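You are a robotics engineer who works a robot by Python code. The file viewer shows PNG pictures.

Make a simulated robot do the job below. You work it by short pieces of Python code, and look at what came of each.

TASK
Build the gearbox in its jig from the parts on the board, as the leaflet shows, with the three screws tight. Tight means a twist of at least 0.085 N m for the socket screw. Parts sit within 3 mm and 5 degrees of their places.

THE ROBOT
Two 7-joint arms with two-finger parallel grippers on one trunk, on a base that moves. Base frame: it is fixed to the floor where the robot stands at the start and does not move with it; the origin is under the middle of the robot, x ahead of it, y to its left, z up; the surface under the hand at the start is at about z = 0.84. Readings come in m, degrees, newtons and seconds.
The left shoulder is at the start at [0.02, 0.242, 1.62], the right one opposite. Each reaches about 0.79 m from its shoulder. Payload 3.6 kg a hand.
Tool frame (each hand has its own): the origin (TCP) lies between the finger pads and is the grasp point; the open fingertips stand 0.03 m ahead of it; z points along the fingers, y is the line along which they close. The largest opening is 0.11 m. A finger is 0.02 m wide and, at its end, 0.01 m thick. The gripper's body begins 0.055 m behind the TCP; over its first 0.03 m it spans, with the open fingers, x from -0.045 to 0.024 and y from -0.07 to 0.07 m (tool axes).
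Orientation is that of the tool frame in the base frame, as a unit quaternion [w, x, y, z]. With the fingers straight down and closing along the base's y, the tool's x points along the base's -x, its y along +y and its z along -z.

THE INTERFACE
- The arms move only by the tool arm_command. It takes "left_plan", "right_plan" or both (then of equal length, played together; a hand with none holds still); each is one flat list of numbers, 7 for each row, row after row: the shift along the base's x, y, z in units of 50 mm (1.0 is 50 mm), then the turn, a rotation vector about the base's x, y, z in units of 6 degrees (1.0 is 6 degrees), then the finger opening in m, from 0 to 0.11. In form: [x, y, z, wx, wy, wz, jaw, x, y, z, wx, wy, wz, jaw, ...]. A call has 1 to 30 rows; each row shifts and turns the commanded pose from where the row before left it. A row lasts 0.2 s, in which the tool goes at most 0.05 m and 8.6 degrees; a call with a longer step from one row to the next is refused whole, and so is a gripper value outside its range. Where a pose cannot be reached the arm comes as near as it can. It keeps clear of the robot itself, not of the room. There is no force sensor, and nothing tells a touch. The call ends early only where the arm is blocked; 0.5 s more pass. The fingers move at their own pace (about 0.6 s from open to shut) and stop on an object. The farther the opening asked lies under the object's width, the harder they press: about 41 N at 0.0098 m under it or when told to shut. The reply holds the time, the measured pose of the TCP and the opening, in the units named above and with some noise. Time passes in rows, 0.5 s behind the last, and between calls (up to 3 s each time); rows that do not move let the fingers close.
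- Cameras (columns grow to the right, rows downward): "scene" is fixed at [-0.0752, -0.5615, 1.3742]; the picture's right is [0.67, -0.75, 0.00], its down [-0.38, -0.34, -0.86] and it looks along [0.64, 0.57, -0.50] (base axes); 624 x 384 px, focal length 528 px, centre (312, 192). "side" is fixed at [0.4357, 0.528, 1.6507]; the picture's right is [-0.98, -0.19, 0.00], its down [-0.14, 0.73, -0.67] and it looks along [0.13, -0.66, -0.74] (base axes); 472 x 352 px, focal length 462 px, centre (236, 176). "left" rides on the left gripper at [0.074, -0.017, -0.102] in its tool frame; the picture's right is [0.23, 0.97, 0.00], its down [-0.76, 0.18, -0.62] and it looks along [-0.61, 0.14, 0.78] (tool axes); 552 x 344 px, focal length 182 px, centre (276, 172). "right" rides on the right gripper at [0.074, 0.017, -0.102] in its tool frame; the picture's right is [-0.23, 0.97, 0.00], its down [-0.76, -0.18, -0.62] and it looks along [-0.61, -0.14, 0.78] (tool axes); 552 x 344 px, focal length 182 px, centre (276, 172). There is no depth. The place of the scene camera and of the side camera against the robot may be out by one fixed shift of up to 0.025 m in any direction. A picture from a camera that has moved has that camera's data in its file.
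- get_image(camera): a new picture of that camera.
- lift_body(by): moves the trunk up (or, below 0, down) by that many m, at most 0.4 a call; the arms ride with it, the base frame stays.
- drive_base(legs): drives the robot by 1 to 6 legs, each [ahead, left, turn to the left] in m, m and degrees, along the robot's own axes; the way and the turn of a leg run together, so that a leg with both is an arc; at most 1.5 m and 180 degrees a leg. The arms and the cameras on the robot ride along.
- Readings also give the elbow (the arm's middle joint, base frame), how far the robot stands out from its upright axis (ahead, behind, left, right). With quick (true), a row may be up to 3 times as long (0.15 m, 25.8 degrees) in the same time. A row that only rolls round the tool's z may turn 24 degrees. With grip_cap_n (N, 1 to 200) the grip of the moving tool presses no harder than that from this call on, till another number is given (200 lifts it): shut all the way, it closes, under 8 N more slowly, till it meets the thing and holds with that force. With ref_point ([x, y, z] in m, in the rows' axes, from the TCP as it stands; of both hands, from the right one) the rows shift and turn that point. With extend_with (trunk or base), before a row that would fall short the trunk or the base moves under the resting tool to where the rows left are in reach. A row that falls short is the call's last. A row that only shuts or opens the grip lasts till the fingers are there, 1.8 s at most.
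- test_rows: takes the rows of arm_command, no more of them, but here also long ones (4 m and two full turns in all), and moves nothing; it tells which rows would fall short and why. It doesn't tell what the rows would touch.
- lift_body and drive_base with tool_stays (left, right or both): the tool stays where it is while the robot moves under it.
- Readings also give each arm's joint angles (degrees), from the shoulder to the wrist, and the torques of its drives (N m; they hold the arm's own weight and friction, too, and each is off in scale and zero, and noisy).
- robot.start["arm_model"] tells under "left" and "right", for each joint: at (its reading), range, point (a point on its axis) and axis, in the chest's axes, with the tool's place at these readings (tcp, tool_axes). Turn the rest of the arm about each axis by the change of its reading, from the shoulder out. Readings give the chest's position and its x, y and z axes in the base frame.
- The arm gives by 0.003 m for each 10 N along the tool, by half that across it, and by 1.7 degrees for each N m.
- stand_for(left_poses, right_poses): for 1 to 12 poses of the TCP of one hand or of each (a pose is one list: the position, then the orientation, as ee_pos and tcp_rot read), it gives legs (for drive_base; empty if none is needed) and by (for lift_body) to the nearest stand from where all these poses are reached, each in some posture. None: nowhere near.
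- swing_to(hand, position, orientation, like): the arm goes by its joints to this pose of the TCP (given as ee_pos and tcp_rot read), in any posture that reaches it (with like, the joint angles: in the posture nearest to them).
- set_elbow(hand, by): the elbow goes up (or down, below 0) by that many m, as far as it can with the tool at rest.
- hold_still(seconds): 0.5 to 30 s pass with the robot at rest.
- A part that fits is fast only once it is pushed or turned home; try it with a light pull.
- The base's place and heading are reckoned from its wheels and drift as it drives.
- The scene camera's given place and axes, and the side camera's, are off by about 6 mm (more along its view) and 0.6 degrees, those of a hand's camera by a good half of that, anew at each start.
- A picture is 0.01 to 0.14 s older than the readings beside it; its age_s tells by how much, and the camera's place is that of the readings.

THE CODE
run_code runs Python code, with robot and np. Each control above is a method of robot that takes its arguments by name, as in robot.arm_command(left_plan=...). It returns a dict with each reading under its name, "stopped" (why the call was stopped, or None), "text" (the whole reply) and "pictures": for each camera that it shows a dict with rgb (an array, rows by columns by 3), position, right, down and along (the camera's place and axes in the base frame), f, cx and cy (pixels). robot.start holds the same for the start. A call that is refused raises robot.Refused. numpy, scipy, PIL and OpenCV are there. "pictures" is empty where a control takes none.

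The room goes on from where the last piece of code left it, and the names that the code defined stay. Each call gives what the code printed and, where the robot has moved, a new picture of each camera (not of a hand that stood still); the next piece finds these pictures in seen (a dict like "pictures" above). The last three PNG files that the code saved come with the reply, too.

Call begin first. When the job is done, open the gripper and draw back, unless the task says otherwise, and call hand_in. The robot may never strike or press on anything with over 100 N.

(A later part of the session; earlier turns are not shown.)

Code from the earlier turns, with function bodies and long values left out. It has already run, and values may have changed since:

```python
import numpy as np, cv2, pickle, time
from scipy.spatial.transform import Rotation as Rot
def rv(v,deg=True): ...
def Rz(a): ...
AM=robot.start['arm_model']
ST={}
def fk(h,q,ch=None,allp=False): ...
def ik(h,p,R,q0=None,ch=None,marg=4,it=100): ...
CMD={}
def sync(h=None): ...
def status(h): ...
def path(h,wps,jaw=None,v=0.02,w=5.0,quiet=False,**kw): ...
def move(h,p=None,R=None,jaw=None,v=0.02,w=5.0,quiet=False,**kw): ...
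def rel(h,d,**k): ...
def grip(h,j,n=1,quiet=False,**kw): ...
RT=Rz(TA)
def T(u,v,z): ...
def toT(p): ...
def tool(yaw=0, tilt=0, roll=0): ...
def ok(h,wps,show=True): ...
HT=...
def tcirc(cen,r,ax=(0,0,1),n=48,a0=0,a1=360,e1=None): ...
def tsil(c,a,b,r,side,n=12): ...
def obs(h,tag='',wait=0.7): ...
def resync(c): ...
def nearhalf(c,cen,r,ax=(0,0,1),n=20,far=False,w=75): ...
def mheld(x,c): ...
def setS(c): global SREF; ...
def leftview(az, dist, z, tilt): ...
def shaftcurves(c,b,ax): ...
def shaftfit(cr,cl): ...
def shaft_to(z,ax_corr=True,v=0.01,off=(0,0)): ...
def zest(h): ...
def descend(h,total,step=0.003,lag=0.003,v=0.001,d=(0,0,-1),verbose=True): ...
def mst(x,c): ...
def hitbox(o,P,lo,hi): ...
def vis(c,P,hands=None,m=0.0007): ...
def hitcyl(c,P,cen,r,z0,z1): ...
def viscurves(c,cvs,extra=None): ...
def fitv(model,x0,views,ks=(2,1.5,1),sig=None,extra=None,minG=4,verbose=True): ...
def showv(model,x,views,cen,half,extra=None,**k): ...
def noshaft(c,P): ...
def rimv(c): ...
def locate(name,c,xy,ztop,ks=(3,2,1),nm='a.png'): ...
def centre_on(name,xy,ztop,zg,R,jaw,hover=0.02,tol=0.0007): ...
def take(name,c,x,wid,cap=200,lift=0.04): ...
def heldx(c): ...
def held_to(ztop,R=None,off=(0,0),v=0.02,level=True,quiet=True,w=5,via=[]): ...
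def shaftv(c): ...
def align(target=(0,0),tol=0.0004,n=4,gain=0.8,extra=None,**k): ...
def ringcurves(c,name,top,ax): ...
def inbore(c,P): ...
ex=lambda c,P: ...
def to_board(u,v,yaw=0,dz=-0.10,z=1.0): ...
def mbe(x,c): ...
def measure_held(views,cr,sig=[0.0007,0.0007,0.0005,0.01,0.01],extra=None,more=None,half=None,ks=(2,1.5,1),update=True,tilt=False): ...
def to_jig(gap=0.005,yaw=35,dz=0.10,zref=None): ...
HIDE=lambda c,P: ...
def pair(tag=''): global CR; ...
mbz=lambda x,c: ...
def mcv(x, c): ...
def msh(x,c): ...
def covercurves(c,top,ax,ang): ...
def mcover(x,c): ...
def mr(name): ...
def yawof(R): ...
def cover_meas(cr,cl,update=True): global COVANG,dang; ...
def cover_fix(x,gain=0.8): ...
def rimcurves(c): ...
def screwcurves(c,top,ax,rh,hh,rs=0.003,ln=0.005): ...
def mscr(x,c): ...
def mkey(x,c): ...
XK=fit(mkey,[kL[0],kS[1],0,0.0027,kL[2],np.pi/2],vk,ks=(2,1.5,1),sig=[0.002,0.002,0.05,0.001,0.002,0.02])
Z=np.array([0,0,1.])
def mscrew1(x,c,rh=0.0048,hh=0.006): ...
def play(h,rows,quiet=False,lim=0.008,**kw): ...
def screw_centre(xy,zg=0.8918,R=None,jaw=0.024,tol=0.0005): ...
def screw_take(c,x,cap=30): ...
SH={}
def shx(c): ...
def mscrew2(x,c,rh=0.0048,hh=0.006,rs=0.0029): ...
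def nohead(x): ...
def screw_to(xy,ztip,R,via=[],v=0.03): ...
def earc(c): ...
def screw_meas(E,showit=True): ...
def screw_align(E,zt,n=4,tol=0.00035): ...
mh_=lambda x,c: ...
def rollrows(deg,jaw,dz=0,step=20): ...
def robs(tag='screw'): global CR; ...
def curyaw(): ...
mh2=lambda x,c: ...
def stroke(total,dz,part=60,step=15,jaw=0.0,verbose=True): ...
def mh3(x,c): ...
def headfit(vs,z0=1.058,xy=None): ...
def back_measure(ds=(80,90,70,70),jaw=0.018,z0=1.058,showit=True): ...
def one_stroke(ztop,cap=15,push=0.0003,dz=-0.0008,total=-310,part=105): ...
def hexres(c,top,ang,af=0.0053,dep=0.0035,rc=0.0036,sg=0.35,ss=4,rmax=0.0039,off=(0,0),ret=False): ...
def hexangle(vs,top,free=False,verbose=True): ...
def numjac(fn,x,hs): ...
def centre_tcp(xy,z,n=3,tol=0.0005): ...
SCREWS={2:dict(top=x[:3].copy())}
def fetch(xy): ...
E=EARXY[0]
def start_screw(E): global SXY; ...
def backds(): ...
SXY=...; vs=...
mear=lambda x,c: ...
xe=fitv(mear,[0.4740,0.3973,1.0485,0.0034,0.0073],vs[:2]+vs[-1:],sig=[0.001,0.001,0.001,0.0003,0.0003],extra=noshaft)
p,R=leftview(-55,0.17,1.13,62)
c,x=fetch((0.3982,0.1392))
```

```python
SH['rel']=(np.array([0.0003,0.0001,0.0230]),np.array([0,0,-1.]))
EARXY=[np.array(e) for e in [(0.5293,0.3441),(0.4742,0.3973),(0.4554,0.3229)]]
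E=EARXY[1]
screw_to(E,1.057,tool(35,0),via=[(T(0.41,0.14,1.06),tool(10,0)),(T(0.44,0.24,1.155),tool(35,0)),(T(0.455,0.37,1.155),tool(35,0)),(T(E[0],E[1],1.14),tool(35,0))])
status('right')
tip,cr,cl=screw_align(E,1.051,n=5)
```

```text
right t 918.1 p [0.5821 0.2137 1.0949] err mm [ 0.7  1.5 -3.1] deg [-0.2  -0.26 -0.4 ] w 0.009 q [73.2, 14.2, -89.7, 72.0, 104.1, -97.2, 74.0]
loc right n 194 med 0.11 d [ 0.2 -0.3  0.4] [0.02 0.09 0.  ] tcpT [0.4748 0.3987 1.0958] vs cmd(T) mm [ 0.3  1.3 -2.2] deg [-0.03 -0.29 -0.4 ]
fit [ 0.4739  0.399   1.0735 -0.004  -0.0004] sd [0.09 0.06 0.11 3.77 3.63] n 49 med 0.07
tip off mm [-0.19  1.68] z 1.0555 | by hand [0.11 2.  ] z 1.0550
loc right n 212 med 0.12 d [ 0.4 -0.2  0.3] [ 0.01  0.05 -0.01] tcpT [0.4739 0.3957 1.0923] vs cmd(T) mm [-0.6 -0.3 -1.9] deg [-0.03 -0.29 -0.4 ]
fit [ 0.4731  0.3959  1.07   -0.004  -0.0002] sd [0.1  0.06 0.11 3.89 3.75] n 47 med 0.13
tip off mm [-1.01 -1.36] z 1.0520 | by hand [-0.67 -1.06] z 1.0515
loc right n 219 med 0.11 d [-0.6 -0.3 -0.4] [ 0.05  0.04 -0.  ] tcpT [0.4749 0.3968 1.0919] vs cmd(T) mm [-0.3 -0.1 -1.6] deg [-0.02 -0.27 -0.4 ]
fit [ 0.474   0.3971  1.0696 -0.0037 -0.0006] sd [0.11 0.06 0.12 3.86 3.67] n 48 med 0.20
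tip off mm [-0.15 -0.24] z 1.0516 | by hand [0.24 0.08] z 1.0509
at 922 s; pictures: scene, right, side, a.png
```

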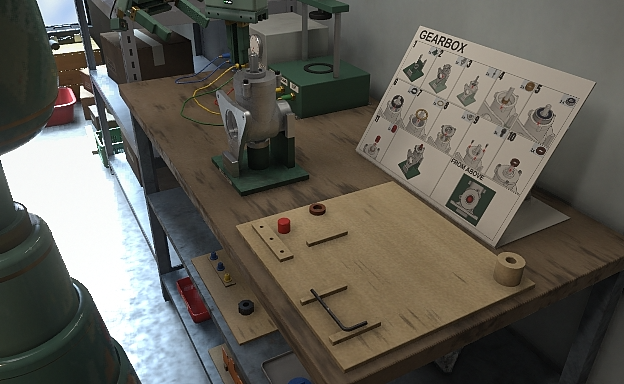

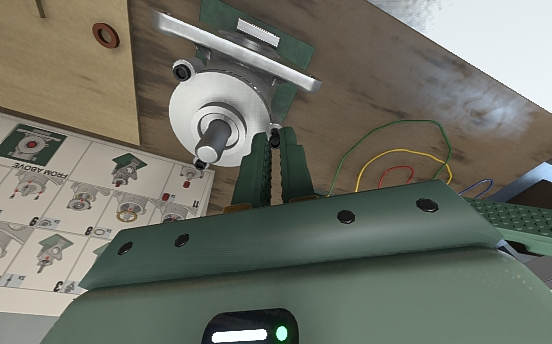

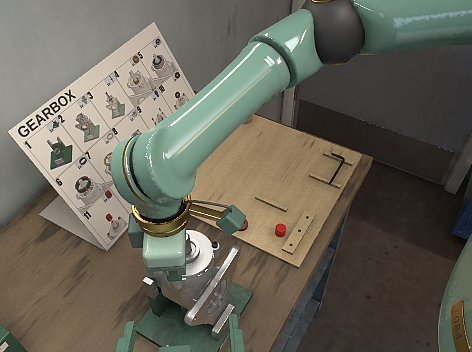

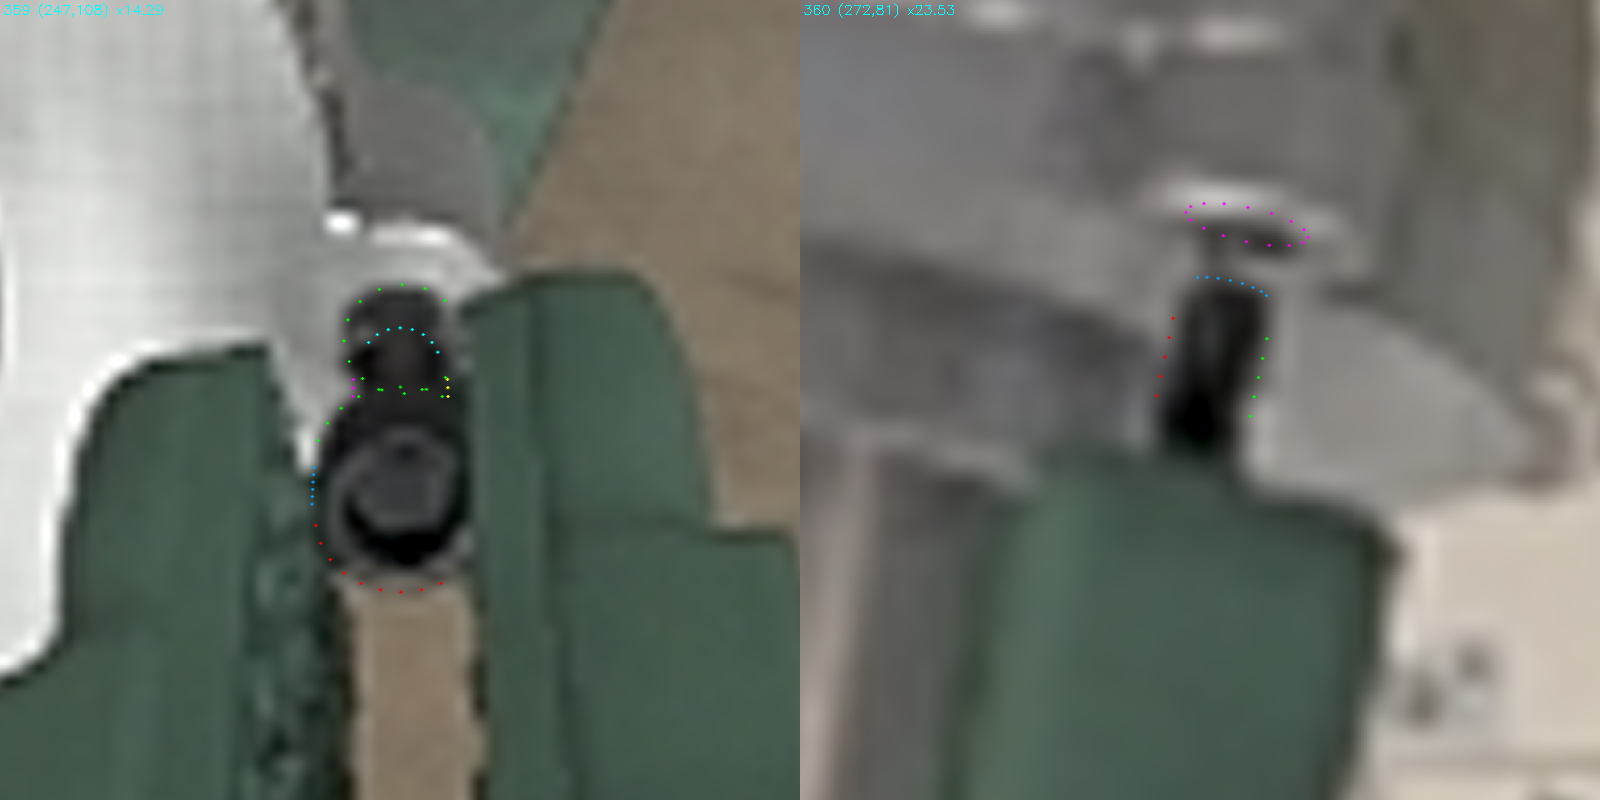

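```python
rel('right',T(0.0002,0.0,0),v=0.001,quiet=True)
hit=descend('right',0.0100,step=0.0025,lag=0.002,v=0.00125)
tip,cr,cl=screw_meas(E)
```

```text
z 1.0902 err [ 0.8  0.6 -0.8] [16.41, -1.12, 6.21, 1.52, -0.08, 0.07, 0.0] 0.009
z 1.0875 err [-0.1 -0.5 -1. ] [16.0, -0.12, 6.85, 1.9, -0.09, 0.04, -0.04] 0.009
z 1.0852 err [ 0.1 -0.4 -0.8] [16.19, 0.03, 6.61, 2.0, -0.02, 0.06, -0.06] 0.009
z 1.0843 err [-0.5  0.6  0.8] [16.4, -0.26, 6.29, 1.64, -0.1, 0.02, -0.07] 0.009
contact
loc right n 228 med 0.10 d [ 0.1 -1.1 -0.5] [-0.    0.09  0.03] tcpT [0.4756 0.3971 1.0833] vs cmd(T) mm [ 0.2  0.2 -0.2] deg [-0.04 -0.27 -0.4 ]
fit [ 0.4747  0.397   1.0606 -0.0047  0.0016] sd [0.13 0.07 0.22 3.91 3.87] n 38 med 0.18
tip off mm [ 0.55 -0.31] z 1.0426 | by hand [0.87 0.2 ] z 1.0425
at 925 s; pictures: scene, right, side, a.png
```

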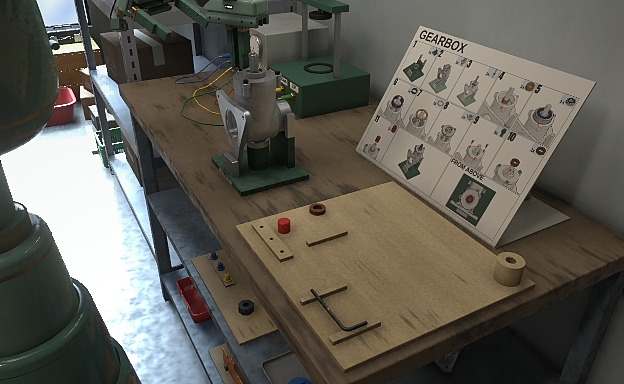

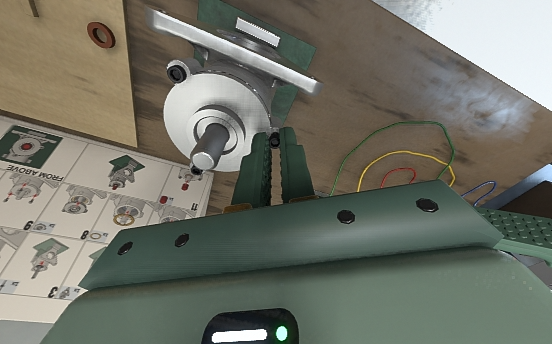

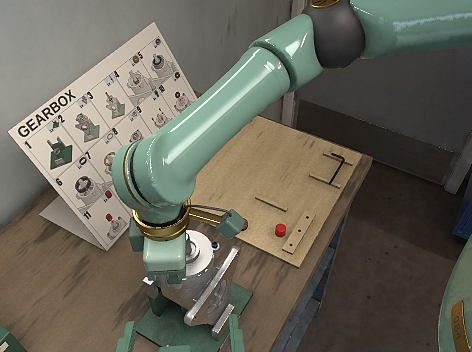

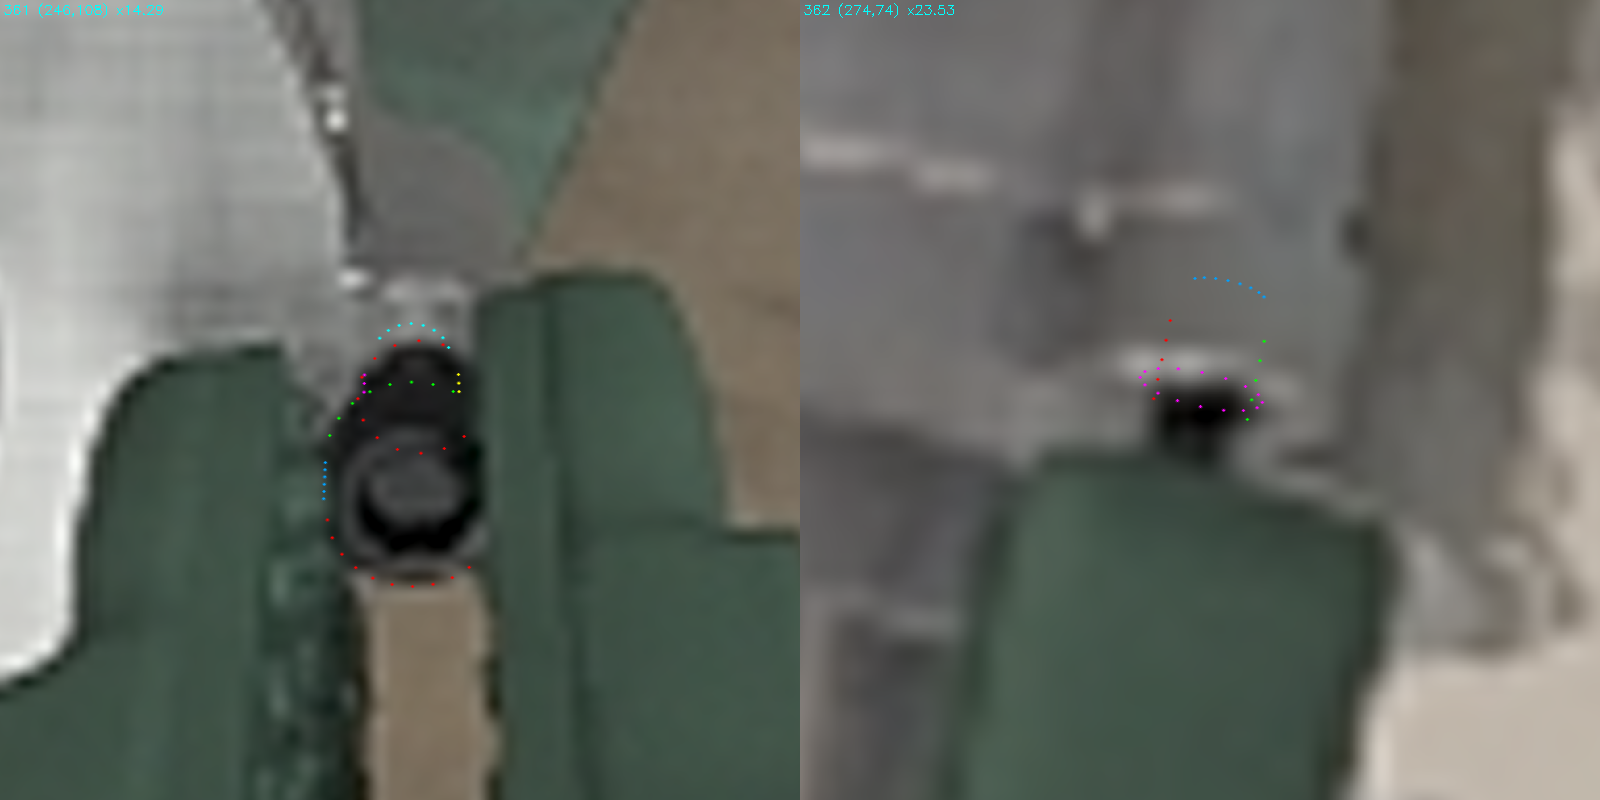

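```python
rel('right',T(-0.0006,0,-0.001),v=0.001,quiet=True)
x,vs=start_screw(E); print(ST['right_joint angles'])
assert x[2]<1.0605
one_stroke(x[2],push=0.001,dz=-0.001); x,vs=back_measure(ds=backds(),z0=x[2]-0.0008); SXY=x[:2].copy()
one_stroke(x[2]); x,vs=back_measure(ds=backds(),z0=x[2]-0.0008)
```

```text
(np.float64(90.0), np.float64(68.7), np.float64(68.7))
fit [0.4741 0.3974 1.0591 0.0047] sd [0.04 0.04 0.11 0.03] n 92 med 0.17
[63.5, 13.0, -75.6, 70.7, 96.6, -107.0, -153.3]
  left to go [-0.24 -0.05 -0.38] 1
q7 -50.6 tq [16.78, -0.66, 6.35, 1.99, -0.26, 0.05, -0.04] err [ 0.2 -0.2  0.4] [ 0.01  0.36 -0.28] w 0.0085
q7 51.8 tq [16.09, -0.71, 5.98, 1.4, -0.14, -0.05, 0.02] err [ 0.2 -0.1  0.5] [-0.11 -0.04  0.06] w 0.0088
q7 153.9 tq [15.06, -0.11, 5.55, 1.25, -0.04, 0.24, -0.02] err [0.4 0.4 1.7] [-0.16  0.38 -0.07] w 0.0087
fit [0.4743 0.3976 1.0582 0.0047] sd [0.03 0.03 0.09 0.03] n 119 med 0.12
  left to go [-0.06  0.43  0.18] 1
q7 -49.8 tq [15.8, -1.5, 6.04, 2.2, -0.06, -0.02, 0.03] err [ 0.2 -0.1  0.9] [ 0.21 -0.08 -0.06] w 0.0086
q7 53.2 tq [14.68, -0.52, 5.4, 2.55, 0.37, 0.06, 0.02] err [ 0.2 -0.3  0.4] [ 0.1  -0.33 -0.3 ] w 0.0089
q7 155.0 tq [16.8, -1.67, 7.39, 1.78, 0.18, 0.47, -0.03] err [ 0.2 -0.1  0.3] [ 0.    0.   -0.11] w 0.0088
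fit [0.4742 0.3975 1.0573 0.0047] sd [0.03 0.03 0.1  0.03] n 118 med 0.17
at 967 s; pictures: scene, right, side, a.png
```

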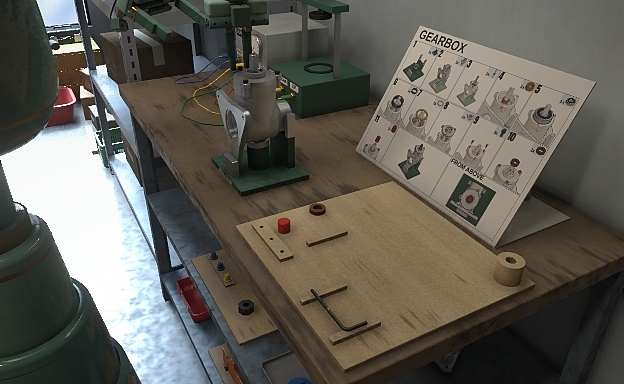

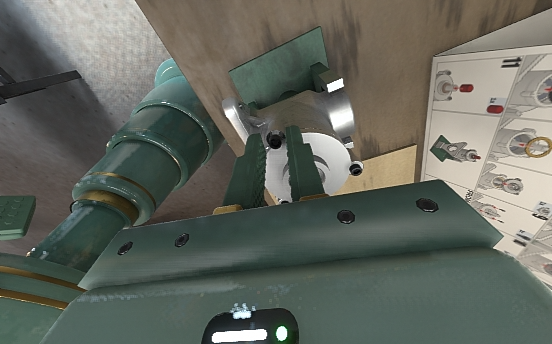

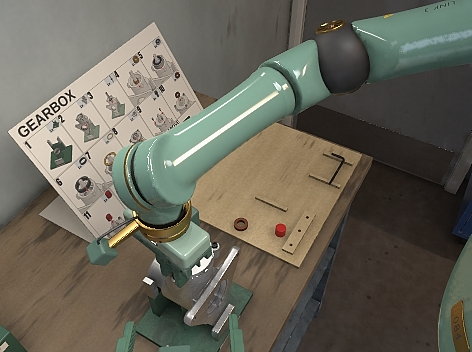

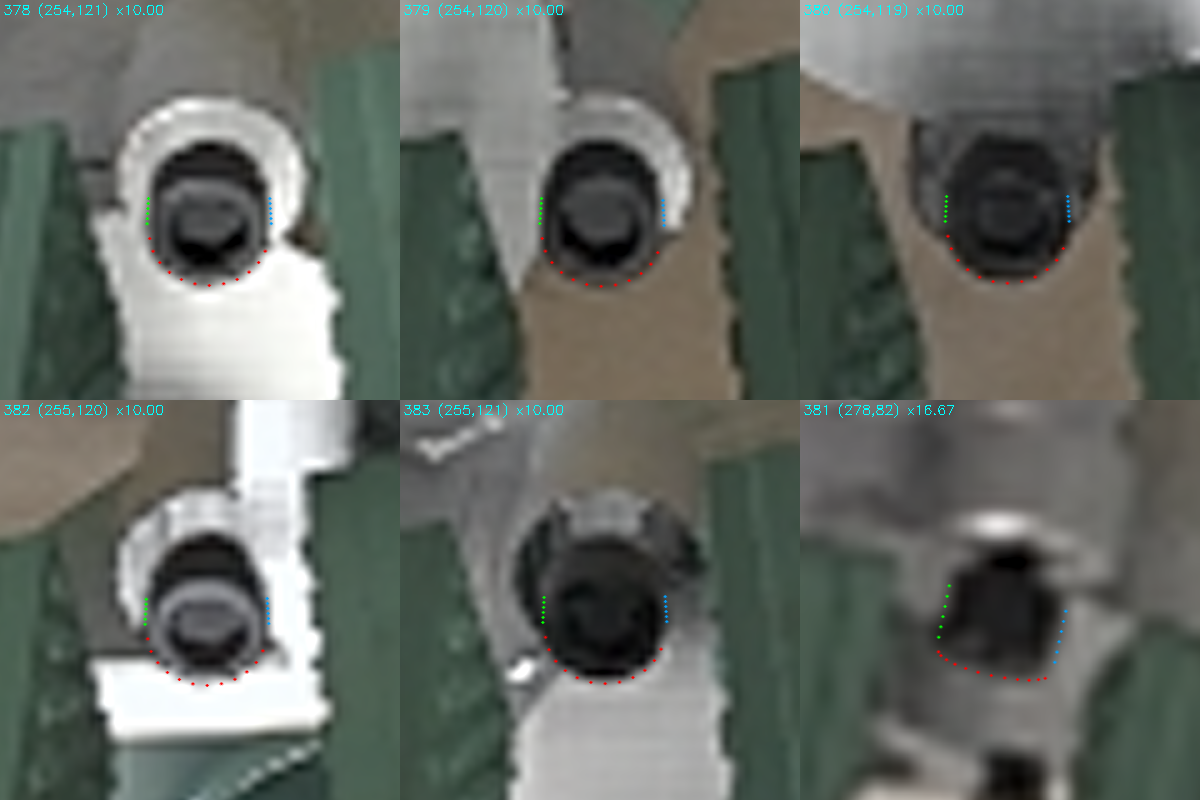

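```python
for k in range(3):
    SXY=x[:2].copy(); one_stroke(x[2],part=105 if k<2 else 52); x,vs=back_measure(ds=backds(),z0=x[2]-0.0008)
hexangle(vs,T(*x[:3])); SCREWS[1]=dict(top=x[:3].copy())
```

```text
left to go [ 0.23 -0.22 -0.21] 1
q7 -49.5 tq [15.77, -0.94, 6.36, 3.2, 0.22, 0.01, -0.02] err [ 0.3 -2.2 -0.1] [ 0.07 -0.15 -0.22] w 0.0086
q7 53.3 tq [17.23, -2.3, 6.77, 2.86, 0.25, 0.34, 0.05] err [ 0.2 -1.9 -0.1] [-0.4   0.12 -0.14] w 0.0086
q7 155.5 tq [19.14, -1.04, 8.3, 1.87, 0.15, 0.16, 0.02] err [-0.2 -1.8  0.4] [-0.19  0.13 -0.07] w 0.0085
fit [0.4742 0.3976 1.0564 0.0048] sd [0.03 0.03 0.09 0.03] n 119 med 0.13
  left to go [0.04 0.01 0.14] 1
q7 -50.1 tq [15.96, -1.09, 5.99, 2.38, -0.13, -0.01, -0.03] err [ 0.8 -0.6  1.1] [ 0.21 -0.08 -0.11] w 0.0087
q7 53.0 tq [15.13, 0.54, 5.48, 2.06, 0.04, -0.33, -0.06] err [ 1.2 -0.6  1.2] [ 0.03 -0.47 -0.28] w 0.0087
q7 154.9 tq [17.65, -0.64, 6.74, 1.1, -0.07, -0.09, -0.02] err [0.2 0.5 0.4] [-0.22  0.29 -0.06] w 0.0084
fit [0.4742 0.3975 1.0557 0.0047] sd [0.04 0.03 0.11 0.03] n 115 med 0.16
  left to go [-0.13  0.19 -0.28] 1
q7 -100.4 tq [15.29, 0.64, 5.31, 2.22, -0.1, -0.35, -0.08] err [-0.1  0.2 -0.8] [ 0.01 -0.11 -0.06] w 0.0078
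q7 -49.1 tq [16.29, -1.06, 6.18, 2.06, -0.27, 0.02, 0.02] err [ 0.1  0.3 -0.8] [-0.11  0.04 -0.13] w 0.0079
q7 2.0 tq [16.52, -0.29, 5.8, 1.93, -0.11, 0.12, 0.01] err [ 0.1  0.3 -0.9] [0.01 0.16 0.05] w 0.0079
q7 53.6 tq [16.42, -0.9, 6.59, 1.33, -0.25, -0.09, -0.03] err [-0.2  0.3 -0.8] [-0.04 -0.25 -0.15] w 0.0079
q7 104.5 tq [16.4, -0.9, 6.11, 1.23, -0.11, 0.1, -0.03] err [-0.  -1.  -0.1] [-0.31  0.28 -0.06] w 0.0079
q7 154.9 tq [15.95, 0.0, 6.27, 1.41, 0.1, 0.11, 0.14] err [ 0.1 -0.8 -0.1] [-0.03  0.16  0.2 ] w 0.0084
fit [0.4747 0.3977 1.0552 0.0047] sd [0.03 0.03 0.1  0.02] n 119 med 0.14
hex angle 46.5 [(np.float64(0.249), np.float64(46.5)), (np.float64(0.249), np.float64(46.3)), (np.float64(0.25), np.float64(46.5))]
at 1022 s; pictures: scene, side, a.png
```

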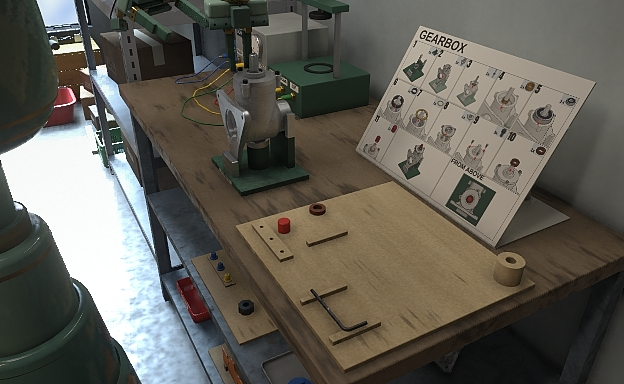

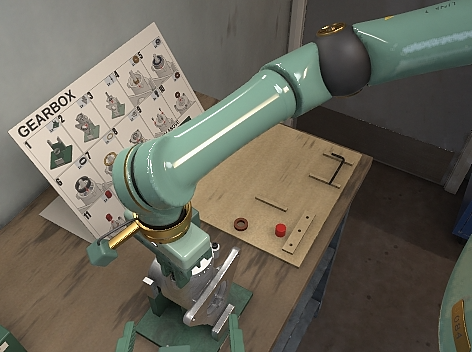

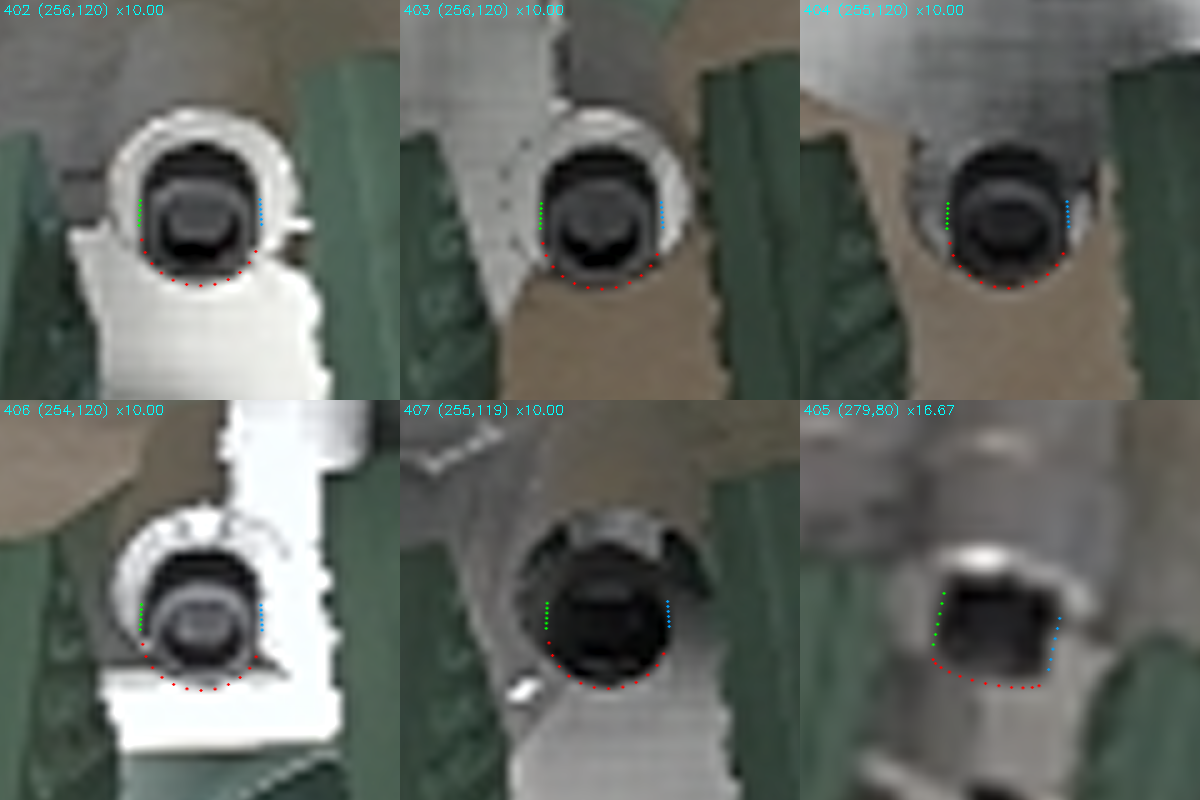

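```python
c=robs(); resync(c)
rel('right',[0,0,0.015],v=0.005,quiet=True); move('right',np.r_[CMD['right'][0][:2],1.15],v=0.02,quiet=True)
d=(35-curyaw())%360-360; play('right',rollrows(d,0.024))
for h in('left','right'):
    print(h,np.round(AM[h]['point'],3).tolist(),np.round(AM[h]['tcp'],3),AM[h]['range'])
print(HT)
for e in EARXY:
    for yaw in(-90,0,90):
        q,err=ik('left',T(e[0],e[1],1.104),tool(yaw,0),q0=[60,20,-70,80,100,-110,0]); print(e,yaw,q.round(0),round(err,4))
U=T(1,0,0)
for cpos in[(0.42,0.25,1.20),(0.40,0.30,1.22)]:
    RL=rv(U*-60)@tool(0,0); RR=rv(U*60)@tool(0,0); print(toT(RL[:,2]),toT(RR[:,2]))
    q,err=ik('left',T(*cpos)-RL[:,2]*0.02,RL); print('L',q.round(0),round(err,4),toT(fk('left',q,allp=True)[2][3]))
    q,err=ik('right',T(*cpos)+U*0.055-RR[:,2]*0.024,RR); print('R',q.round(0),round(err,4),toT(fk('right',q,allp=True)[2][3]))
```

```text
right t 1027.8 p [0.5826 0.2124 1.1497] err mm [ 1.9  0.5 -0.3] deg [-0.29  0.28  0.19] w 0.0244 q [88.9, 14.7, -103.9, 76.2, 118.5, -90.8, 73.4]
left [[0.02, 0.174, 0.0], [0.02, 0.242, 0.0], [0.054, 0.261, -0.085], [0.156, 0.287, -0.278], [0.238, 0.239, -0.294], [0.393, 0.121, -0.271], [0.393, 0.121, -0.326]] [ 0.393  0.121 -0.461] [[-66.0, 170.0], [-23.0, 147.0], [-147.0, 147.0], [2.0, 144.0], [-164.0, 164.0], [-164.0, 164.0], [-172.0, 172.0]]
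right [[0.02, -0.174, 0.0], [0.02, -0.242, 0.0], [0.028, -0.236, -0.093], [0.077, -0.219, -0.307], [0.174, -0.211, -0.307], [0.36, -0.198, -0.249], [0.36, -0.198, -0.304]] [ 0.36  -0.198 -0.439] [[-66.0, 170.0], [-23.0, 147.0], [-147.0, 147.0], [2.0, 144.0], [-164.0, 164.0], [-164.0, 164.0], [-172.0, 172.0]]
{'right': (array([ 0.0678,  0.0154, -0.0972]), array([[-0.2242, -0.7616, -0.608 ],
       [ 0.9745, -0.1792, -0.1348],
       [-0.0063, -0.6227,  0.7824]])), 'left': (array([ 0.0737, -0.0175, -0.1018]), array([[ 0.2287, -0.7576, -0.6113],
       [ 0.9735,  0.1822,  0.1383],
       [ 0.0066, -0.6268,  0.7792]]))}
[0.5293 0.3441] -90 [ 78. -19. -98.  32. 110. -85. -31.] 0.0392
[0.5293 0.3441] 0 [ 73. -19. -85.  31.  98. -90.  60.] 0.0376
[0.5293 0.3441] 90 [ 72. -19. -79.  33.  92. -92. 150.] 0.0388
[0.4742 0.3973] -90 [  67.  -11.  -72.   47.   92. -108.  -21.] 0.0
[0.4742 0.3973] 0 [  68.  -10.  -76.   47.   95. -106.   69.] 0.0001
[0.4742 0.3973] 90 [  70.  -10.  -80.   47.   98. -104.  159.] 0.0
[0.4554 0.3229] -90 [  67.  -19.  -77.   45.   93. -107.  -15.] 0.0002
[0.4554 0.3229] 0 [  68.  -19.  -79.   45.   95. -105.   75.] 0.0001
[0.4554 0.3229] 90 [  69.  -19.  -82.   45.   97. -103.  165.] 0.0001
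[ 0.    -0.866 -0.5  ] [-0.     0.866 -0.5  ]
L [ 64.   4. -74.  75. 126. -65.  49.] 0.0001 [0.1987 0.6183 1.2945]
R [ 62.  71. -78. 109. 140. -40.  35.] 0.0001 [ 0.3032 -0.1587  1.3737]
[ 0.    -0.866 -0.5  ] [-0.     0.866 -0.5  ]
L [ 66.  14. -74.  85. 129. -66.  51.] 0.0001 [0.1805 0.6696 1.3052]
R [ 66.  66. -80. 114. 124. -35.  52.] 0.0 [ 0.3227 -0.139   1.3711]
at 1028 s; pictures: scene, right, side
```

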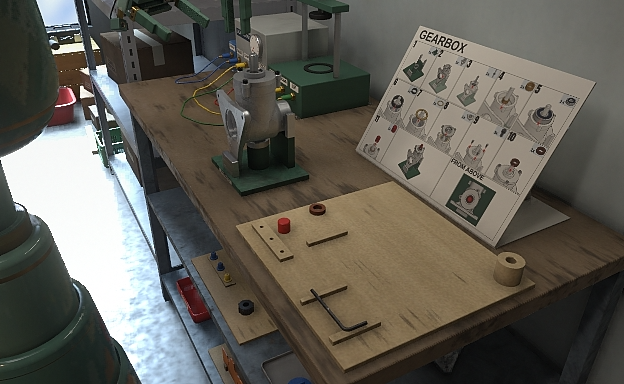

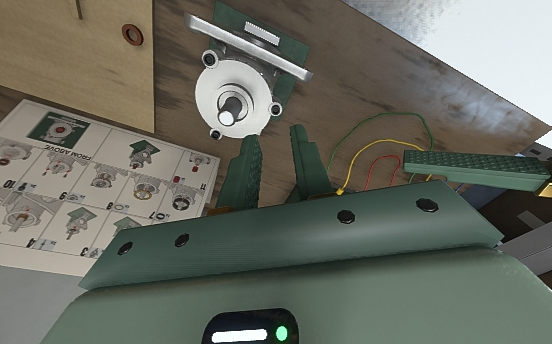

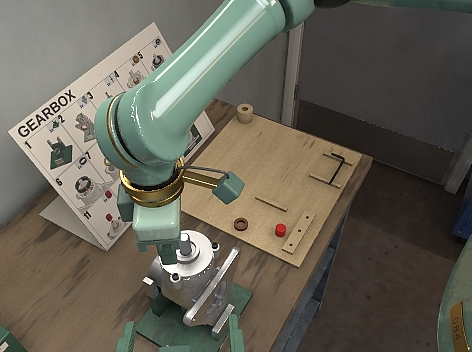

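```python
Vv=T(0,1,0)
AZ=125; lH=T(np.cos(np.radians(AZ)),np.sin(np.radians(AZ)),0); KC=T(0.42,0.19,1.13)
for roll in(-90,-45,0,45,90,180):
    R=tool(AZ-180,90,roll); q,err=ik('left',KC+lH*0.10,R); print('L roll',roll,q.round(0),round(err,4),'x',toT(R[:,0]).round(2),toT(fk('left',q,allp=True)[2][3]).round(2))
q,err=ik('right',KC+Z*0.02,tool(AZ,0)); print('R',q.round(0),err)
RK=rv(Vv*10)@tool(90,0); KP=T(0.3944,-0.095,0.8615)
q,err=ik('right',KP-RK[:,2]*0.0225,RK); print('pick',q.round(0),err)
wp=[(T(0.46,0.22,1.15),tool(50,0)),(T(0.46,0.05,1.05),tool(70,0)),(KP-RK[:,2]*0.07,RK)]
assert ok('right',wp+[(KP-RK[:,2]*0.022,RK)]); path('right',wp,jaw=0.03,v=0.03,w=6)
c=obs('right','key'); resync(c)
xk=fitv(mkey,XK,[c],sig=[0.001,0.001,0.01,0.0002,0.0001,0.01])
showv(mkey,xk,[c],T(0.40,-0.11,0.8615),0.05,size=900,gamma=0.6);
```

```text
L roll -90 [ 23.  14. -65.  94. 112. -14.  11.] 0.0001 x [-0.82 -0.57 -0.  ] [0.03 0.62 1.15]
L roll -45 [ 19.  12. -59.  94. 104. -19. -28.] 0.0001 x [-0.58 -0.41 -0.71] [0.02 0.6  1.14]
L roll 0 [ 20.  13. -61.  94. 107. -17. -74.] 0.0001 x [-0.  0. -1.] [0.03 0.61 1.14]
L roll 45 [ 45.  18. -93.  94.  73.  16. -81.] 0.0001 x [ 0.58  0.41 -0.71] [0.11 0.66 1.21]
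L roll 90 [  38.   18.  -83.   94.   49.    8. -104.] 0.0 x [ 0.82  0.57 -0.  ] [0.08 0.65 1.19]
L roll 180 [ 30.  17. -74.  94. 149.  -6.  66.] 0.0 x [ 0. -0.  1.] [0.06 0.64 1.17]
R [ 82.  56. -97. 119. 107. -96. -11.] 4.247706541420225e-06
pick [  49.   65. -108.   73.  107.  -46.  -53.] 5.071927990294186e-06
right t 1032.4 p [ 0.3534 -0.2291  0.9333] err mm [ 3.5 -1.4  2.9] deg [-0.1  -0.1   0.29] w 0.0305 q [55.0, 72.0, -107.8, 81.6, 105.7, -53.1, -47.7]
loc right n 25 med 0.36 d [ 0.   0.6 -0.4] [0.03 0.   0.01] tcpT [ 0.4107 -0.0938  0.933 ] vs cmd(T) mm [4.1 1.2 2.6] deg [ 0.04 -0.14  0.29]
fit [ 0.3947 -0.1398  0.0045  0.0027  0.8615  1.5721] sd [0.08 0.12 5.36 0.03 0.1  5.46] n 78 med 0.06
at 1033 s; pictures: scene, right, side, a.png
```

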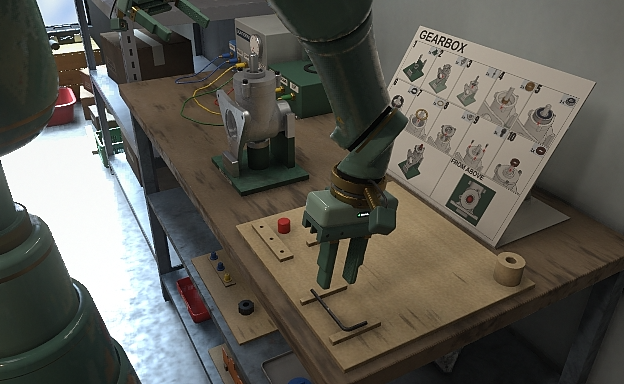

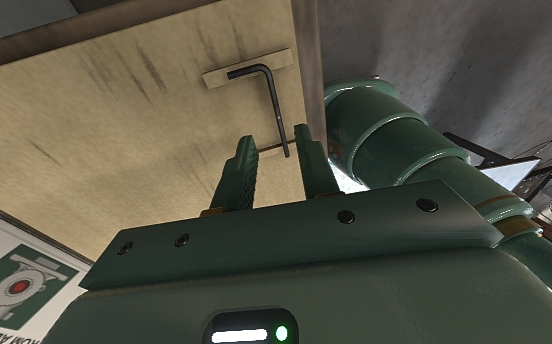

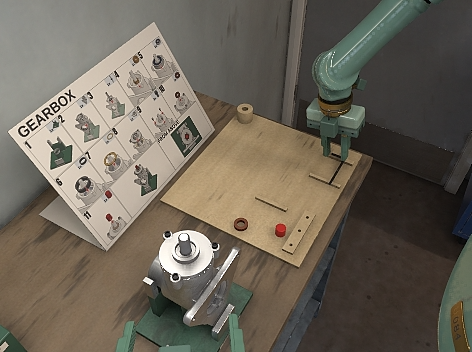

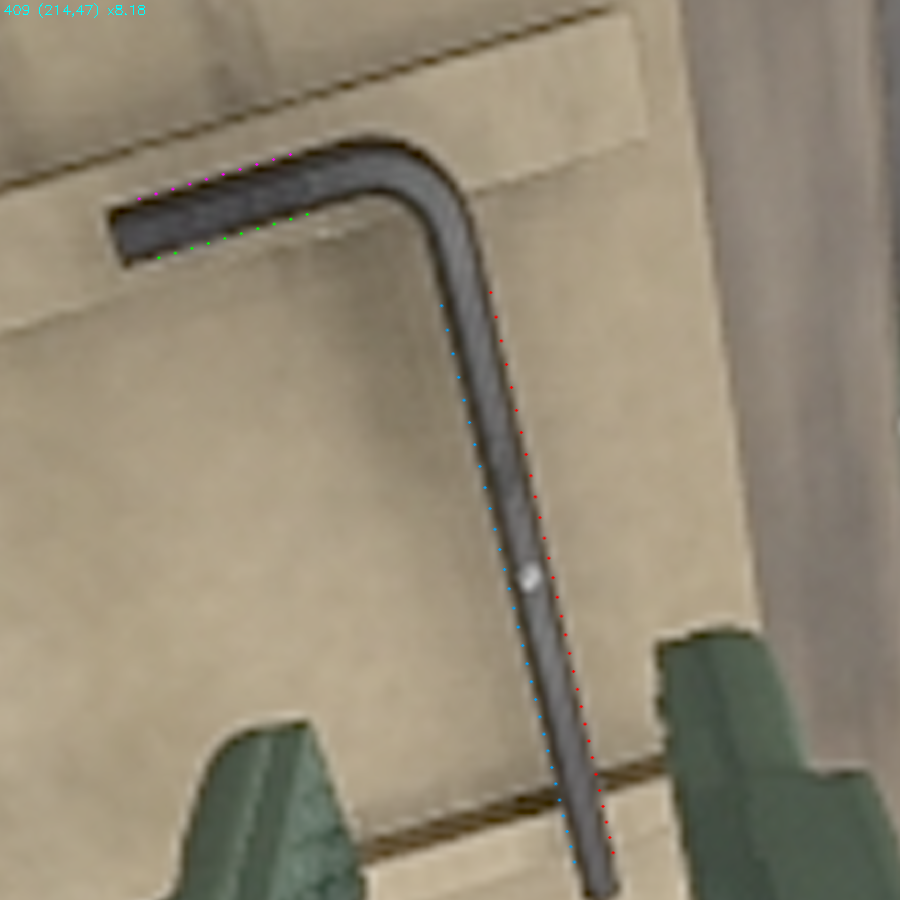

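```python
KS,KL=0.0335,0.0921
def keycurves(c,o,K,r=0.0026,ends=True):
    s,l=K[:,0],K[:,1]; out=[]
    for sd in(-1,1): out+=[tsil(c,o+l*0.011,o+l*(KL-0.002),r,sd,40),tsil(c,o+s*0.011,o+s*(KS-0.001),r,sd,14)]
    a=np.radians(np.linspace(10,80,8))[:,None]; cen=o+(s+l)*0.010; Pc=cen-0.010*(np.cos(a)*s+np.sin(a)*l); Tn=np.sin(a)*s-np.cos(a)*l
    e=np.cross(Tn,Pc-c['position']); e/=np.linalg.norm(e,axis=1,keepdims=True)
    out+=[(Pc+e*r,Tn),(Pc-e*r,Tn)]
    if ends:
        for d,Ln in((s,KS),(l,KL)):
            facing=c.setdefault(('kf',Ln),(c['position']-(o+d*Ln))@d>0)
            out+=[nearhalf(c,o+d*Ln,r-0.0003,d,6,far=facing,w=45)]
    return out
def keyfit(views,o0,K0,sp=0.002,sr=0.05,ks=(3,2,1.2),extra=None,showit=True,half=0.06,cen=None,name='a.png',ends=True):
    for c in views:
        for k in[k for k in c if isinstance(k,tuple) and k[0]=='kf']: c.pop(k)
    m=lambda x,c:keycurves(c,o0+K0@x[:3],K0@rv(x[3:],False),ends=ends)
    x=fitv(m,np.zeros(6),views,sig=np.r_[np.ones(3)*sp,np.ones(3)*sr],ks=ks,extra=extra,verbose=False)
    o,K=o0+K0@x[:3],K0@rv(x[3:],False); print('key d(s,l,n) mm',(x[:3]*1000).round(2),'rot deg',np.degrees(x[3:]).round(1))
    if showit: showv(m,x,views,o+K[:,1]*0.04+K[:,0]*0.01 if cen is None else cen,half,extra=extra,size=800,gamma=0.65,name=name)
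    return o,K
KO0=T(0.3948,-0.1398,0.8615); KK0=RT@Rz(0.28)
move('right',KP-RK[:,2]*0.034,RK,jaw=0.014,v=0.008,quiet=True)
for it in range(4):
    c=obs('right','key'); o,K=keyfit([c],KO0,KK0,sp=[0.001,0.001,0.0001],sr=[0.0005,0.001,0.01],ks=(2,1.2))
    tgt=o+K[:,1]*0.045-RK[:,2]*0.0225; e=tgt-c['tcp'][0]; print('to go',(toT(e)*1000).round(1))
    if np.abs(e).max()<0.0007 or it==3: break
    assert np.abs(e).max()<0.016
    rel('right',e*0.85,v=0.003,quiet=True)
```

```text
loc right n 19 med 0.40 d [-0.1  0.9  0.6] [ 0.03 -0.02 -0.01] tcpT [ 0.3988 -0.0954  0.8929] vs cmd(T) mm [-1.5 -0.4 -2.1] deg [ 0.02  0.18 -0.14]
key d(s,l,n) mm [-0.2  -0.17 -0.06] rot deg [-0. -0.  0.]
to go [-0.6  0.4 -9.3]
loc right n 14 med 0.28 d [0.7 0.7 0.2] [ 0.02 -0.03  0.  ] tcpT [ 0.3974 -0.0945  0.886 ] vs cmd(T) mm [-2.4  0.2 -1.1] deg [-0.1  -0.14 -0.19]
key d(s,l,n) mm [-0.31 -0.09 -0.03] rot deg [-0.  0. -0.]
to go [ 0.8 -0.4 -2.4]
loc right n 15 med 0.32 d [ 1.6 -0.   0.9] [-0.   -0.07  0.01] tcpT [ 0.3975 -0.0944  0.883 ] vs cmd(T) mm [-3.   0.6 -2. ] deg [-0.14 -0.13 -0.23]
key d(s,l,n) mm [-0.24 -0.03 -0.04] rot deg [-0.   0.  -0.1]
to go [ 0.8 -0.4  0.6]
at 1039 s; pictures: scene, right, side, a.png
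```

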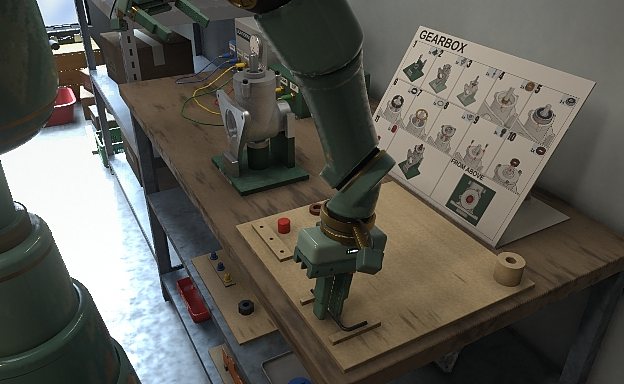

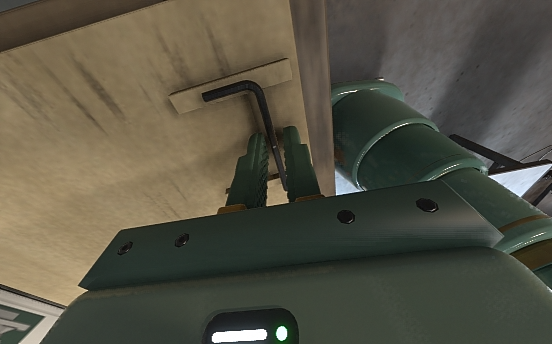

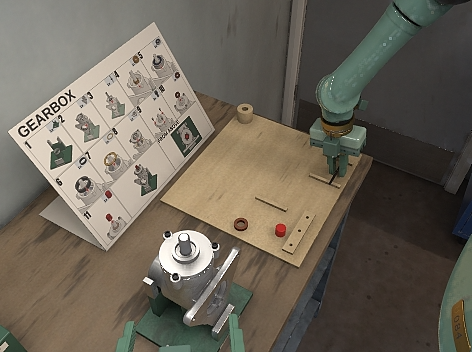

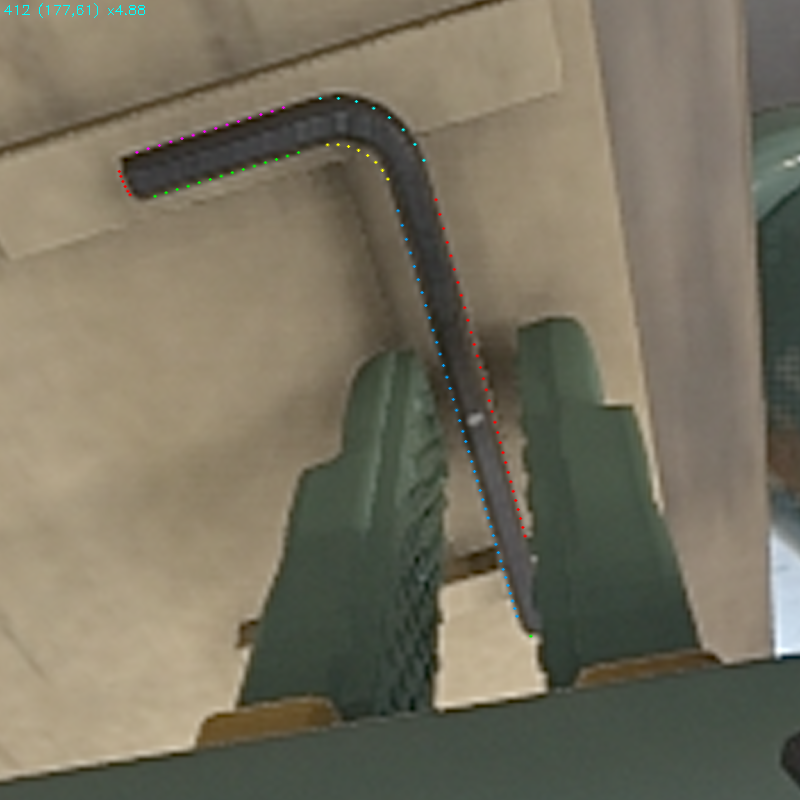

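```python
KEY={}
def setrel(h,c,o,K): p,R=c['tcp']; KEY[h]=(R.T@(o-p),R.T@K); print(h,'corner in tool mm',(KEY[h][0]*1000).round(2),'s',KEY[h][1][:,0].round(3),'l',KEY[h][1][:,1].round(3))
def keyat(h,pR): p,R=pR; return p+R@KEY[h][0],R@KEY[h][1]
setrel('right',c,o,K); PICK=(c['tcp'][0].copy(),c['tcp'][1].copy())
grip('right',0.0,3,grip_cap_n=200)
rel('right',[0,0,0.006],v=0.002,quiet=True); rel('right',[0,0,0.014],v=0.005)
c=obs('right','key'); o,K=keyfit([c],*keyat('right',c['tcp']),sp=[0.001,0.001,0.0005],sr=[0.02,0.2,0.01],ks=(5,3,2,1.2)); setrel('right',c,o,K)
```

```text
right corner in tool mm [45.41 -0.97 21.84] s [-0.007 -0.985 -0.171] l [-1.     0.008 -0.001]
right t 1040.1 p [ 0.3395 -0.2247  0.8827] err mm [-4.7  0.9 -2.4] deg [-0.13 -0.09 -0.13] w 0.0045 q [48.9, 65.0, -109.6, 72.4, 107.5, -44.9, -52.6]
right t 1042.0 p [ 0.3414 -0.2256  0.9031] err mm [-2.8  0.  -2. ] deg [-0.13 -0.09 -0.13] w 0.0045 q [51.3, 68.3, -109.5, 77.3, 105.4, -47.3, -49.5]
loc right n 16 med 0.30 d [-0.2  1.3 -0. ] [ 0.05 -0.    0.02] tcpT [ 0.3983 -0.095   0.9029] vs cmd(T) mm [-2.2  0.  -2.2] deg [-0.1  -0.08 -0.16]
key d(s,l,n) mm [-2.03 -0.12 -1.  ] rot deg [-0.7 -8.9 -1.6]
right corner in tool mm [45.54  0.86 23.18] s [ 0.019 -0.947 -0.321] l [-1.    -0.022  0.004]
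at 1043 s; pictures: scene, right, side, a.png
```

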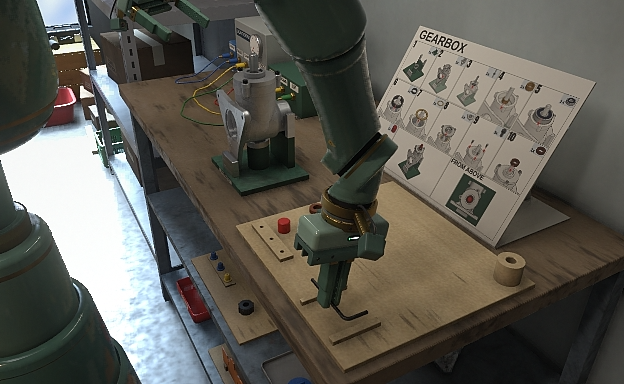

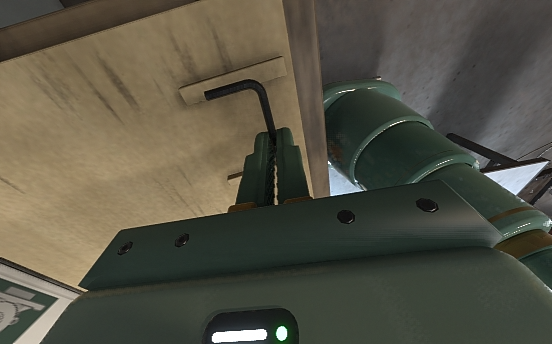

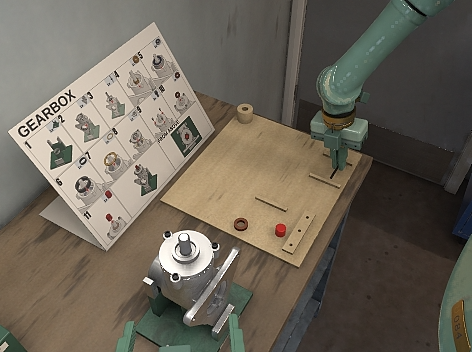

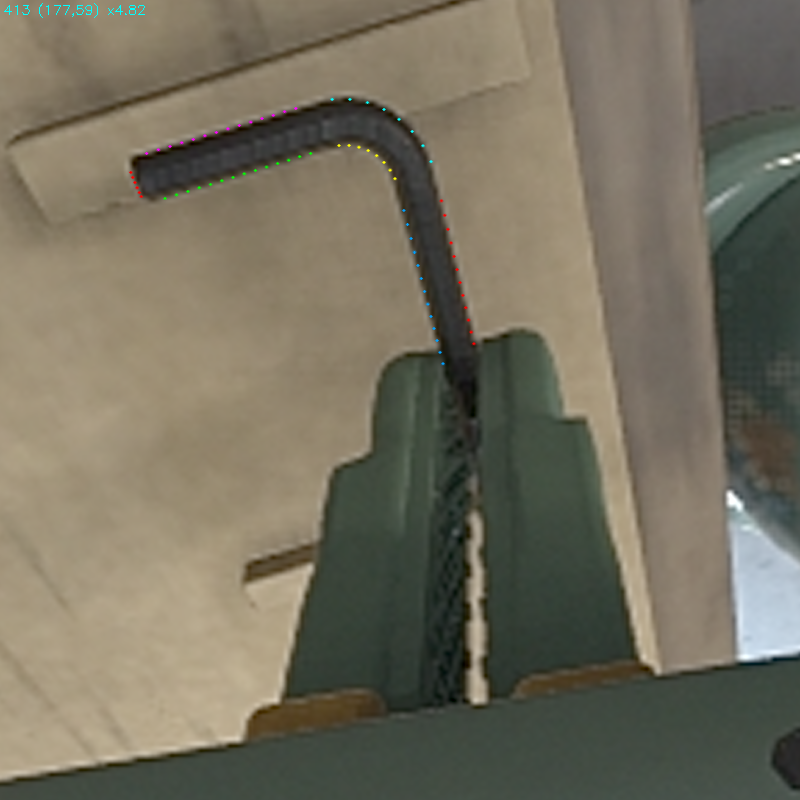

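```python
resync(c)
RRh=tool(125,20); lH=-RRh[:,0]; KC=T(0.43,0.18,1.11)
pR=KC-RRh@KEY['right'][0]
wp=[(T(0.42,-0.07,1.0),tool(90,0)),(T(0.44,0.10,1.11),tool(110,10)),(pR,RRh)]
assert ok('right',wp); path('right',wp,v=0.025,w=5)
c=obs('right','key'); resync(c); o,K=keyfit([c],*keyat('right',c['tcp']),sp=[0.001,0.001,0.0005],sr=[0.02,0.2,0.01],ks=(4,3,2,1.2)); setrel('right',c,o,K)
print(toT(o),toT(K[:,0]),toT(K[:,1]))
def leftR(K): return np.c_[K[:,0],np.cross(-K[:,1],K[:,0]),-K[:,1]]
sync('left'); RL=leftR(K); pL=o+K[:,1]*0.16
R0_=tool(-55,70,0); print('roll needed',Rot.from_matrix(R0_.T@RL).as_rotvec(degrees=True))
wp=[(T(0.35,0.45,1.17),tool(-55,66,20)),(pL+K[:,1]*0.03,tool(-55,70,80)),(pL,RL)]
print(toT(pL)); print(ok('left',wp+[(o+K[:,1]*0.096,RL)]))
```

```text
right t 1047.0 p [0.4559 0.0577 1.1482] err mm [-1.4  0.9  0.8] deg [-0.03  0.01  0.26] w 0.0045 q [78.9, 60.3, -95.1, 114.7, 116.4, -77.9, -32.4]
loc right n 117 med 0.27 d [ 0.2 -0.5  0.3] [-0.01 -0.01 -0.04] tcpT [0.4099 0.2091 1.1478] vs cmd(T) mm [-0.8  0.   0.4] deg [0.09 0.02 0.2 ]
key d(s,l,n) mm [ 0.04 -0.24 -0.53] rot deg [ 0.3 -1.2  0.1]
right corner in tool mm [45.78  0.65 23.67] s [ 0.017 -0.94  -0.341] l [-1.    -0.019 -0.   ]
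[0.4295 0.1802 1.1098] [0.8449 0.4326 0.3147] [-0.5262  0.7778  0.3436]
roll needed [  0.6766  -0.7611 109.8939]
[0.3453 0.3047 1.1648]
True
at 1048 s; pictures: scene, right, side, a.png
```

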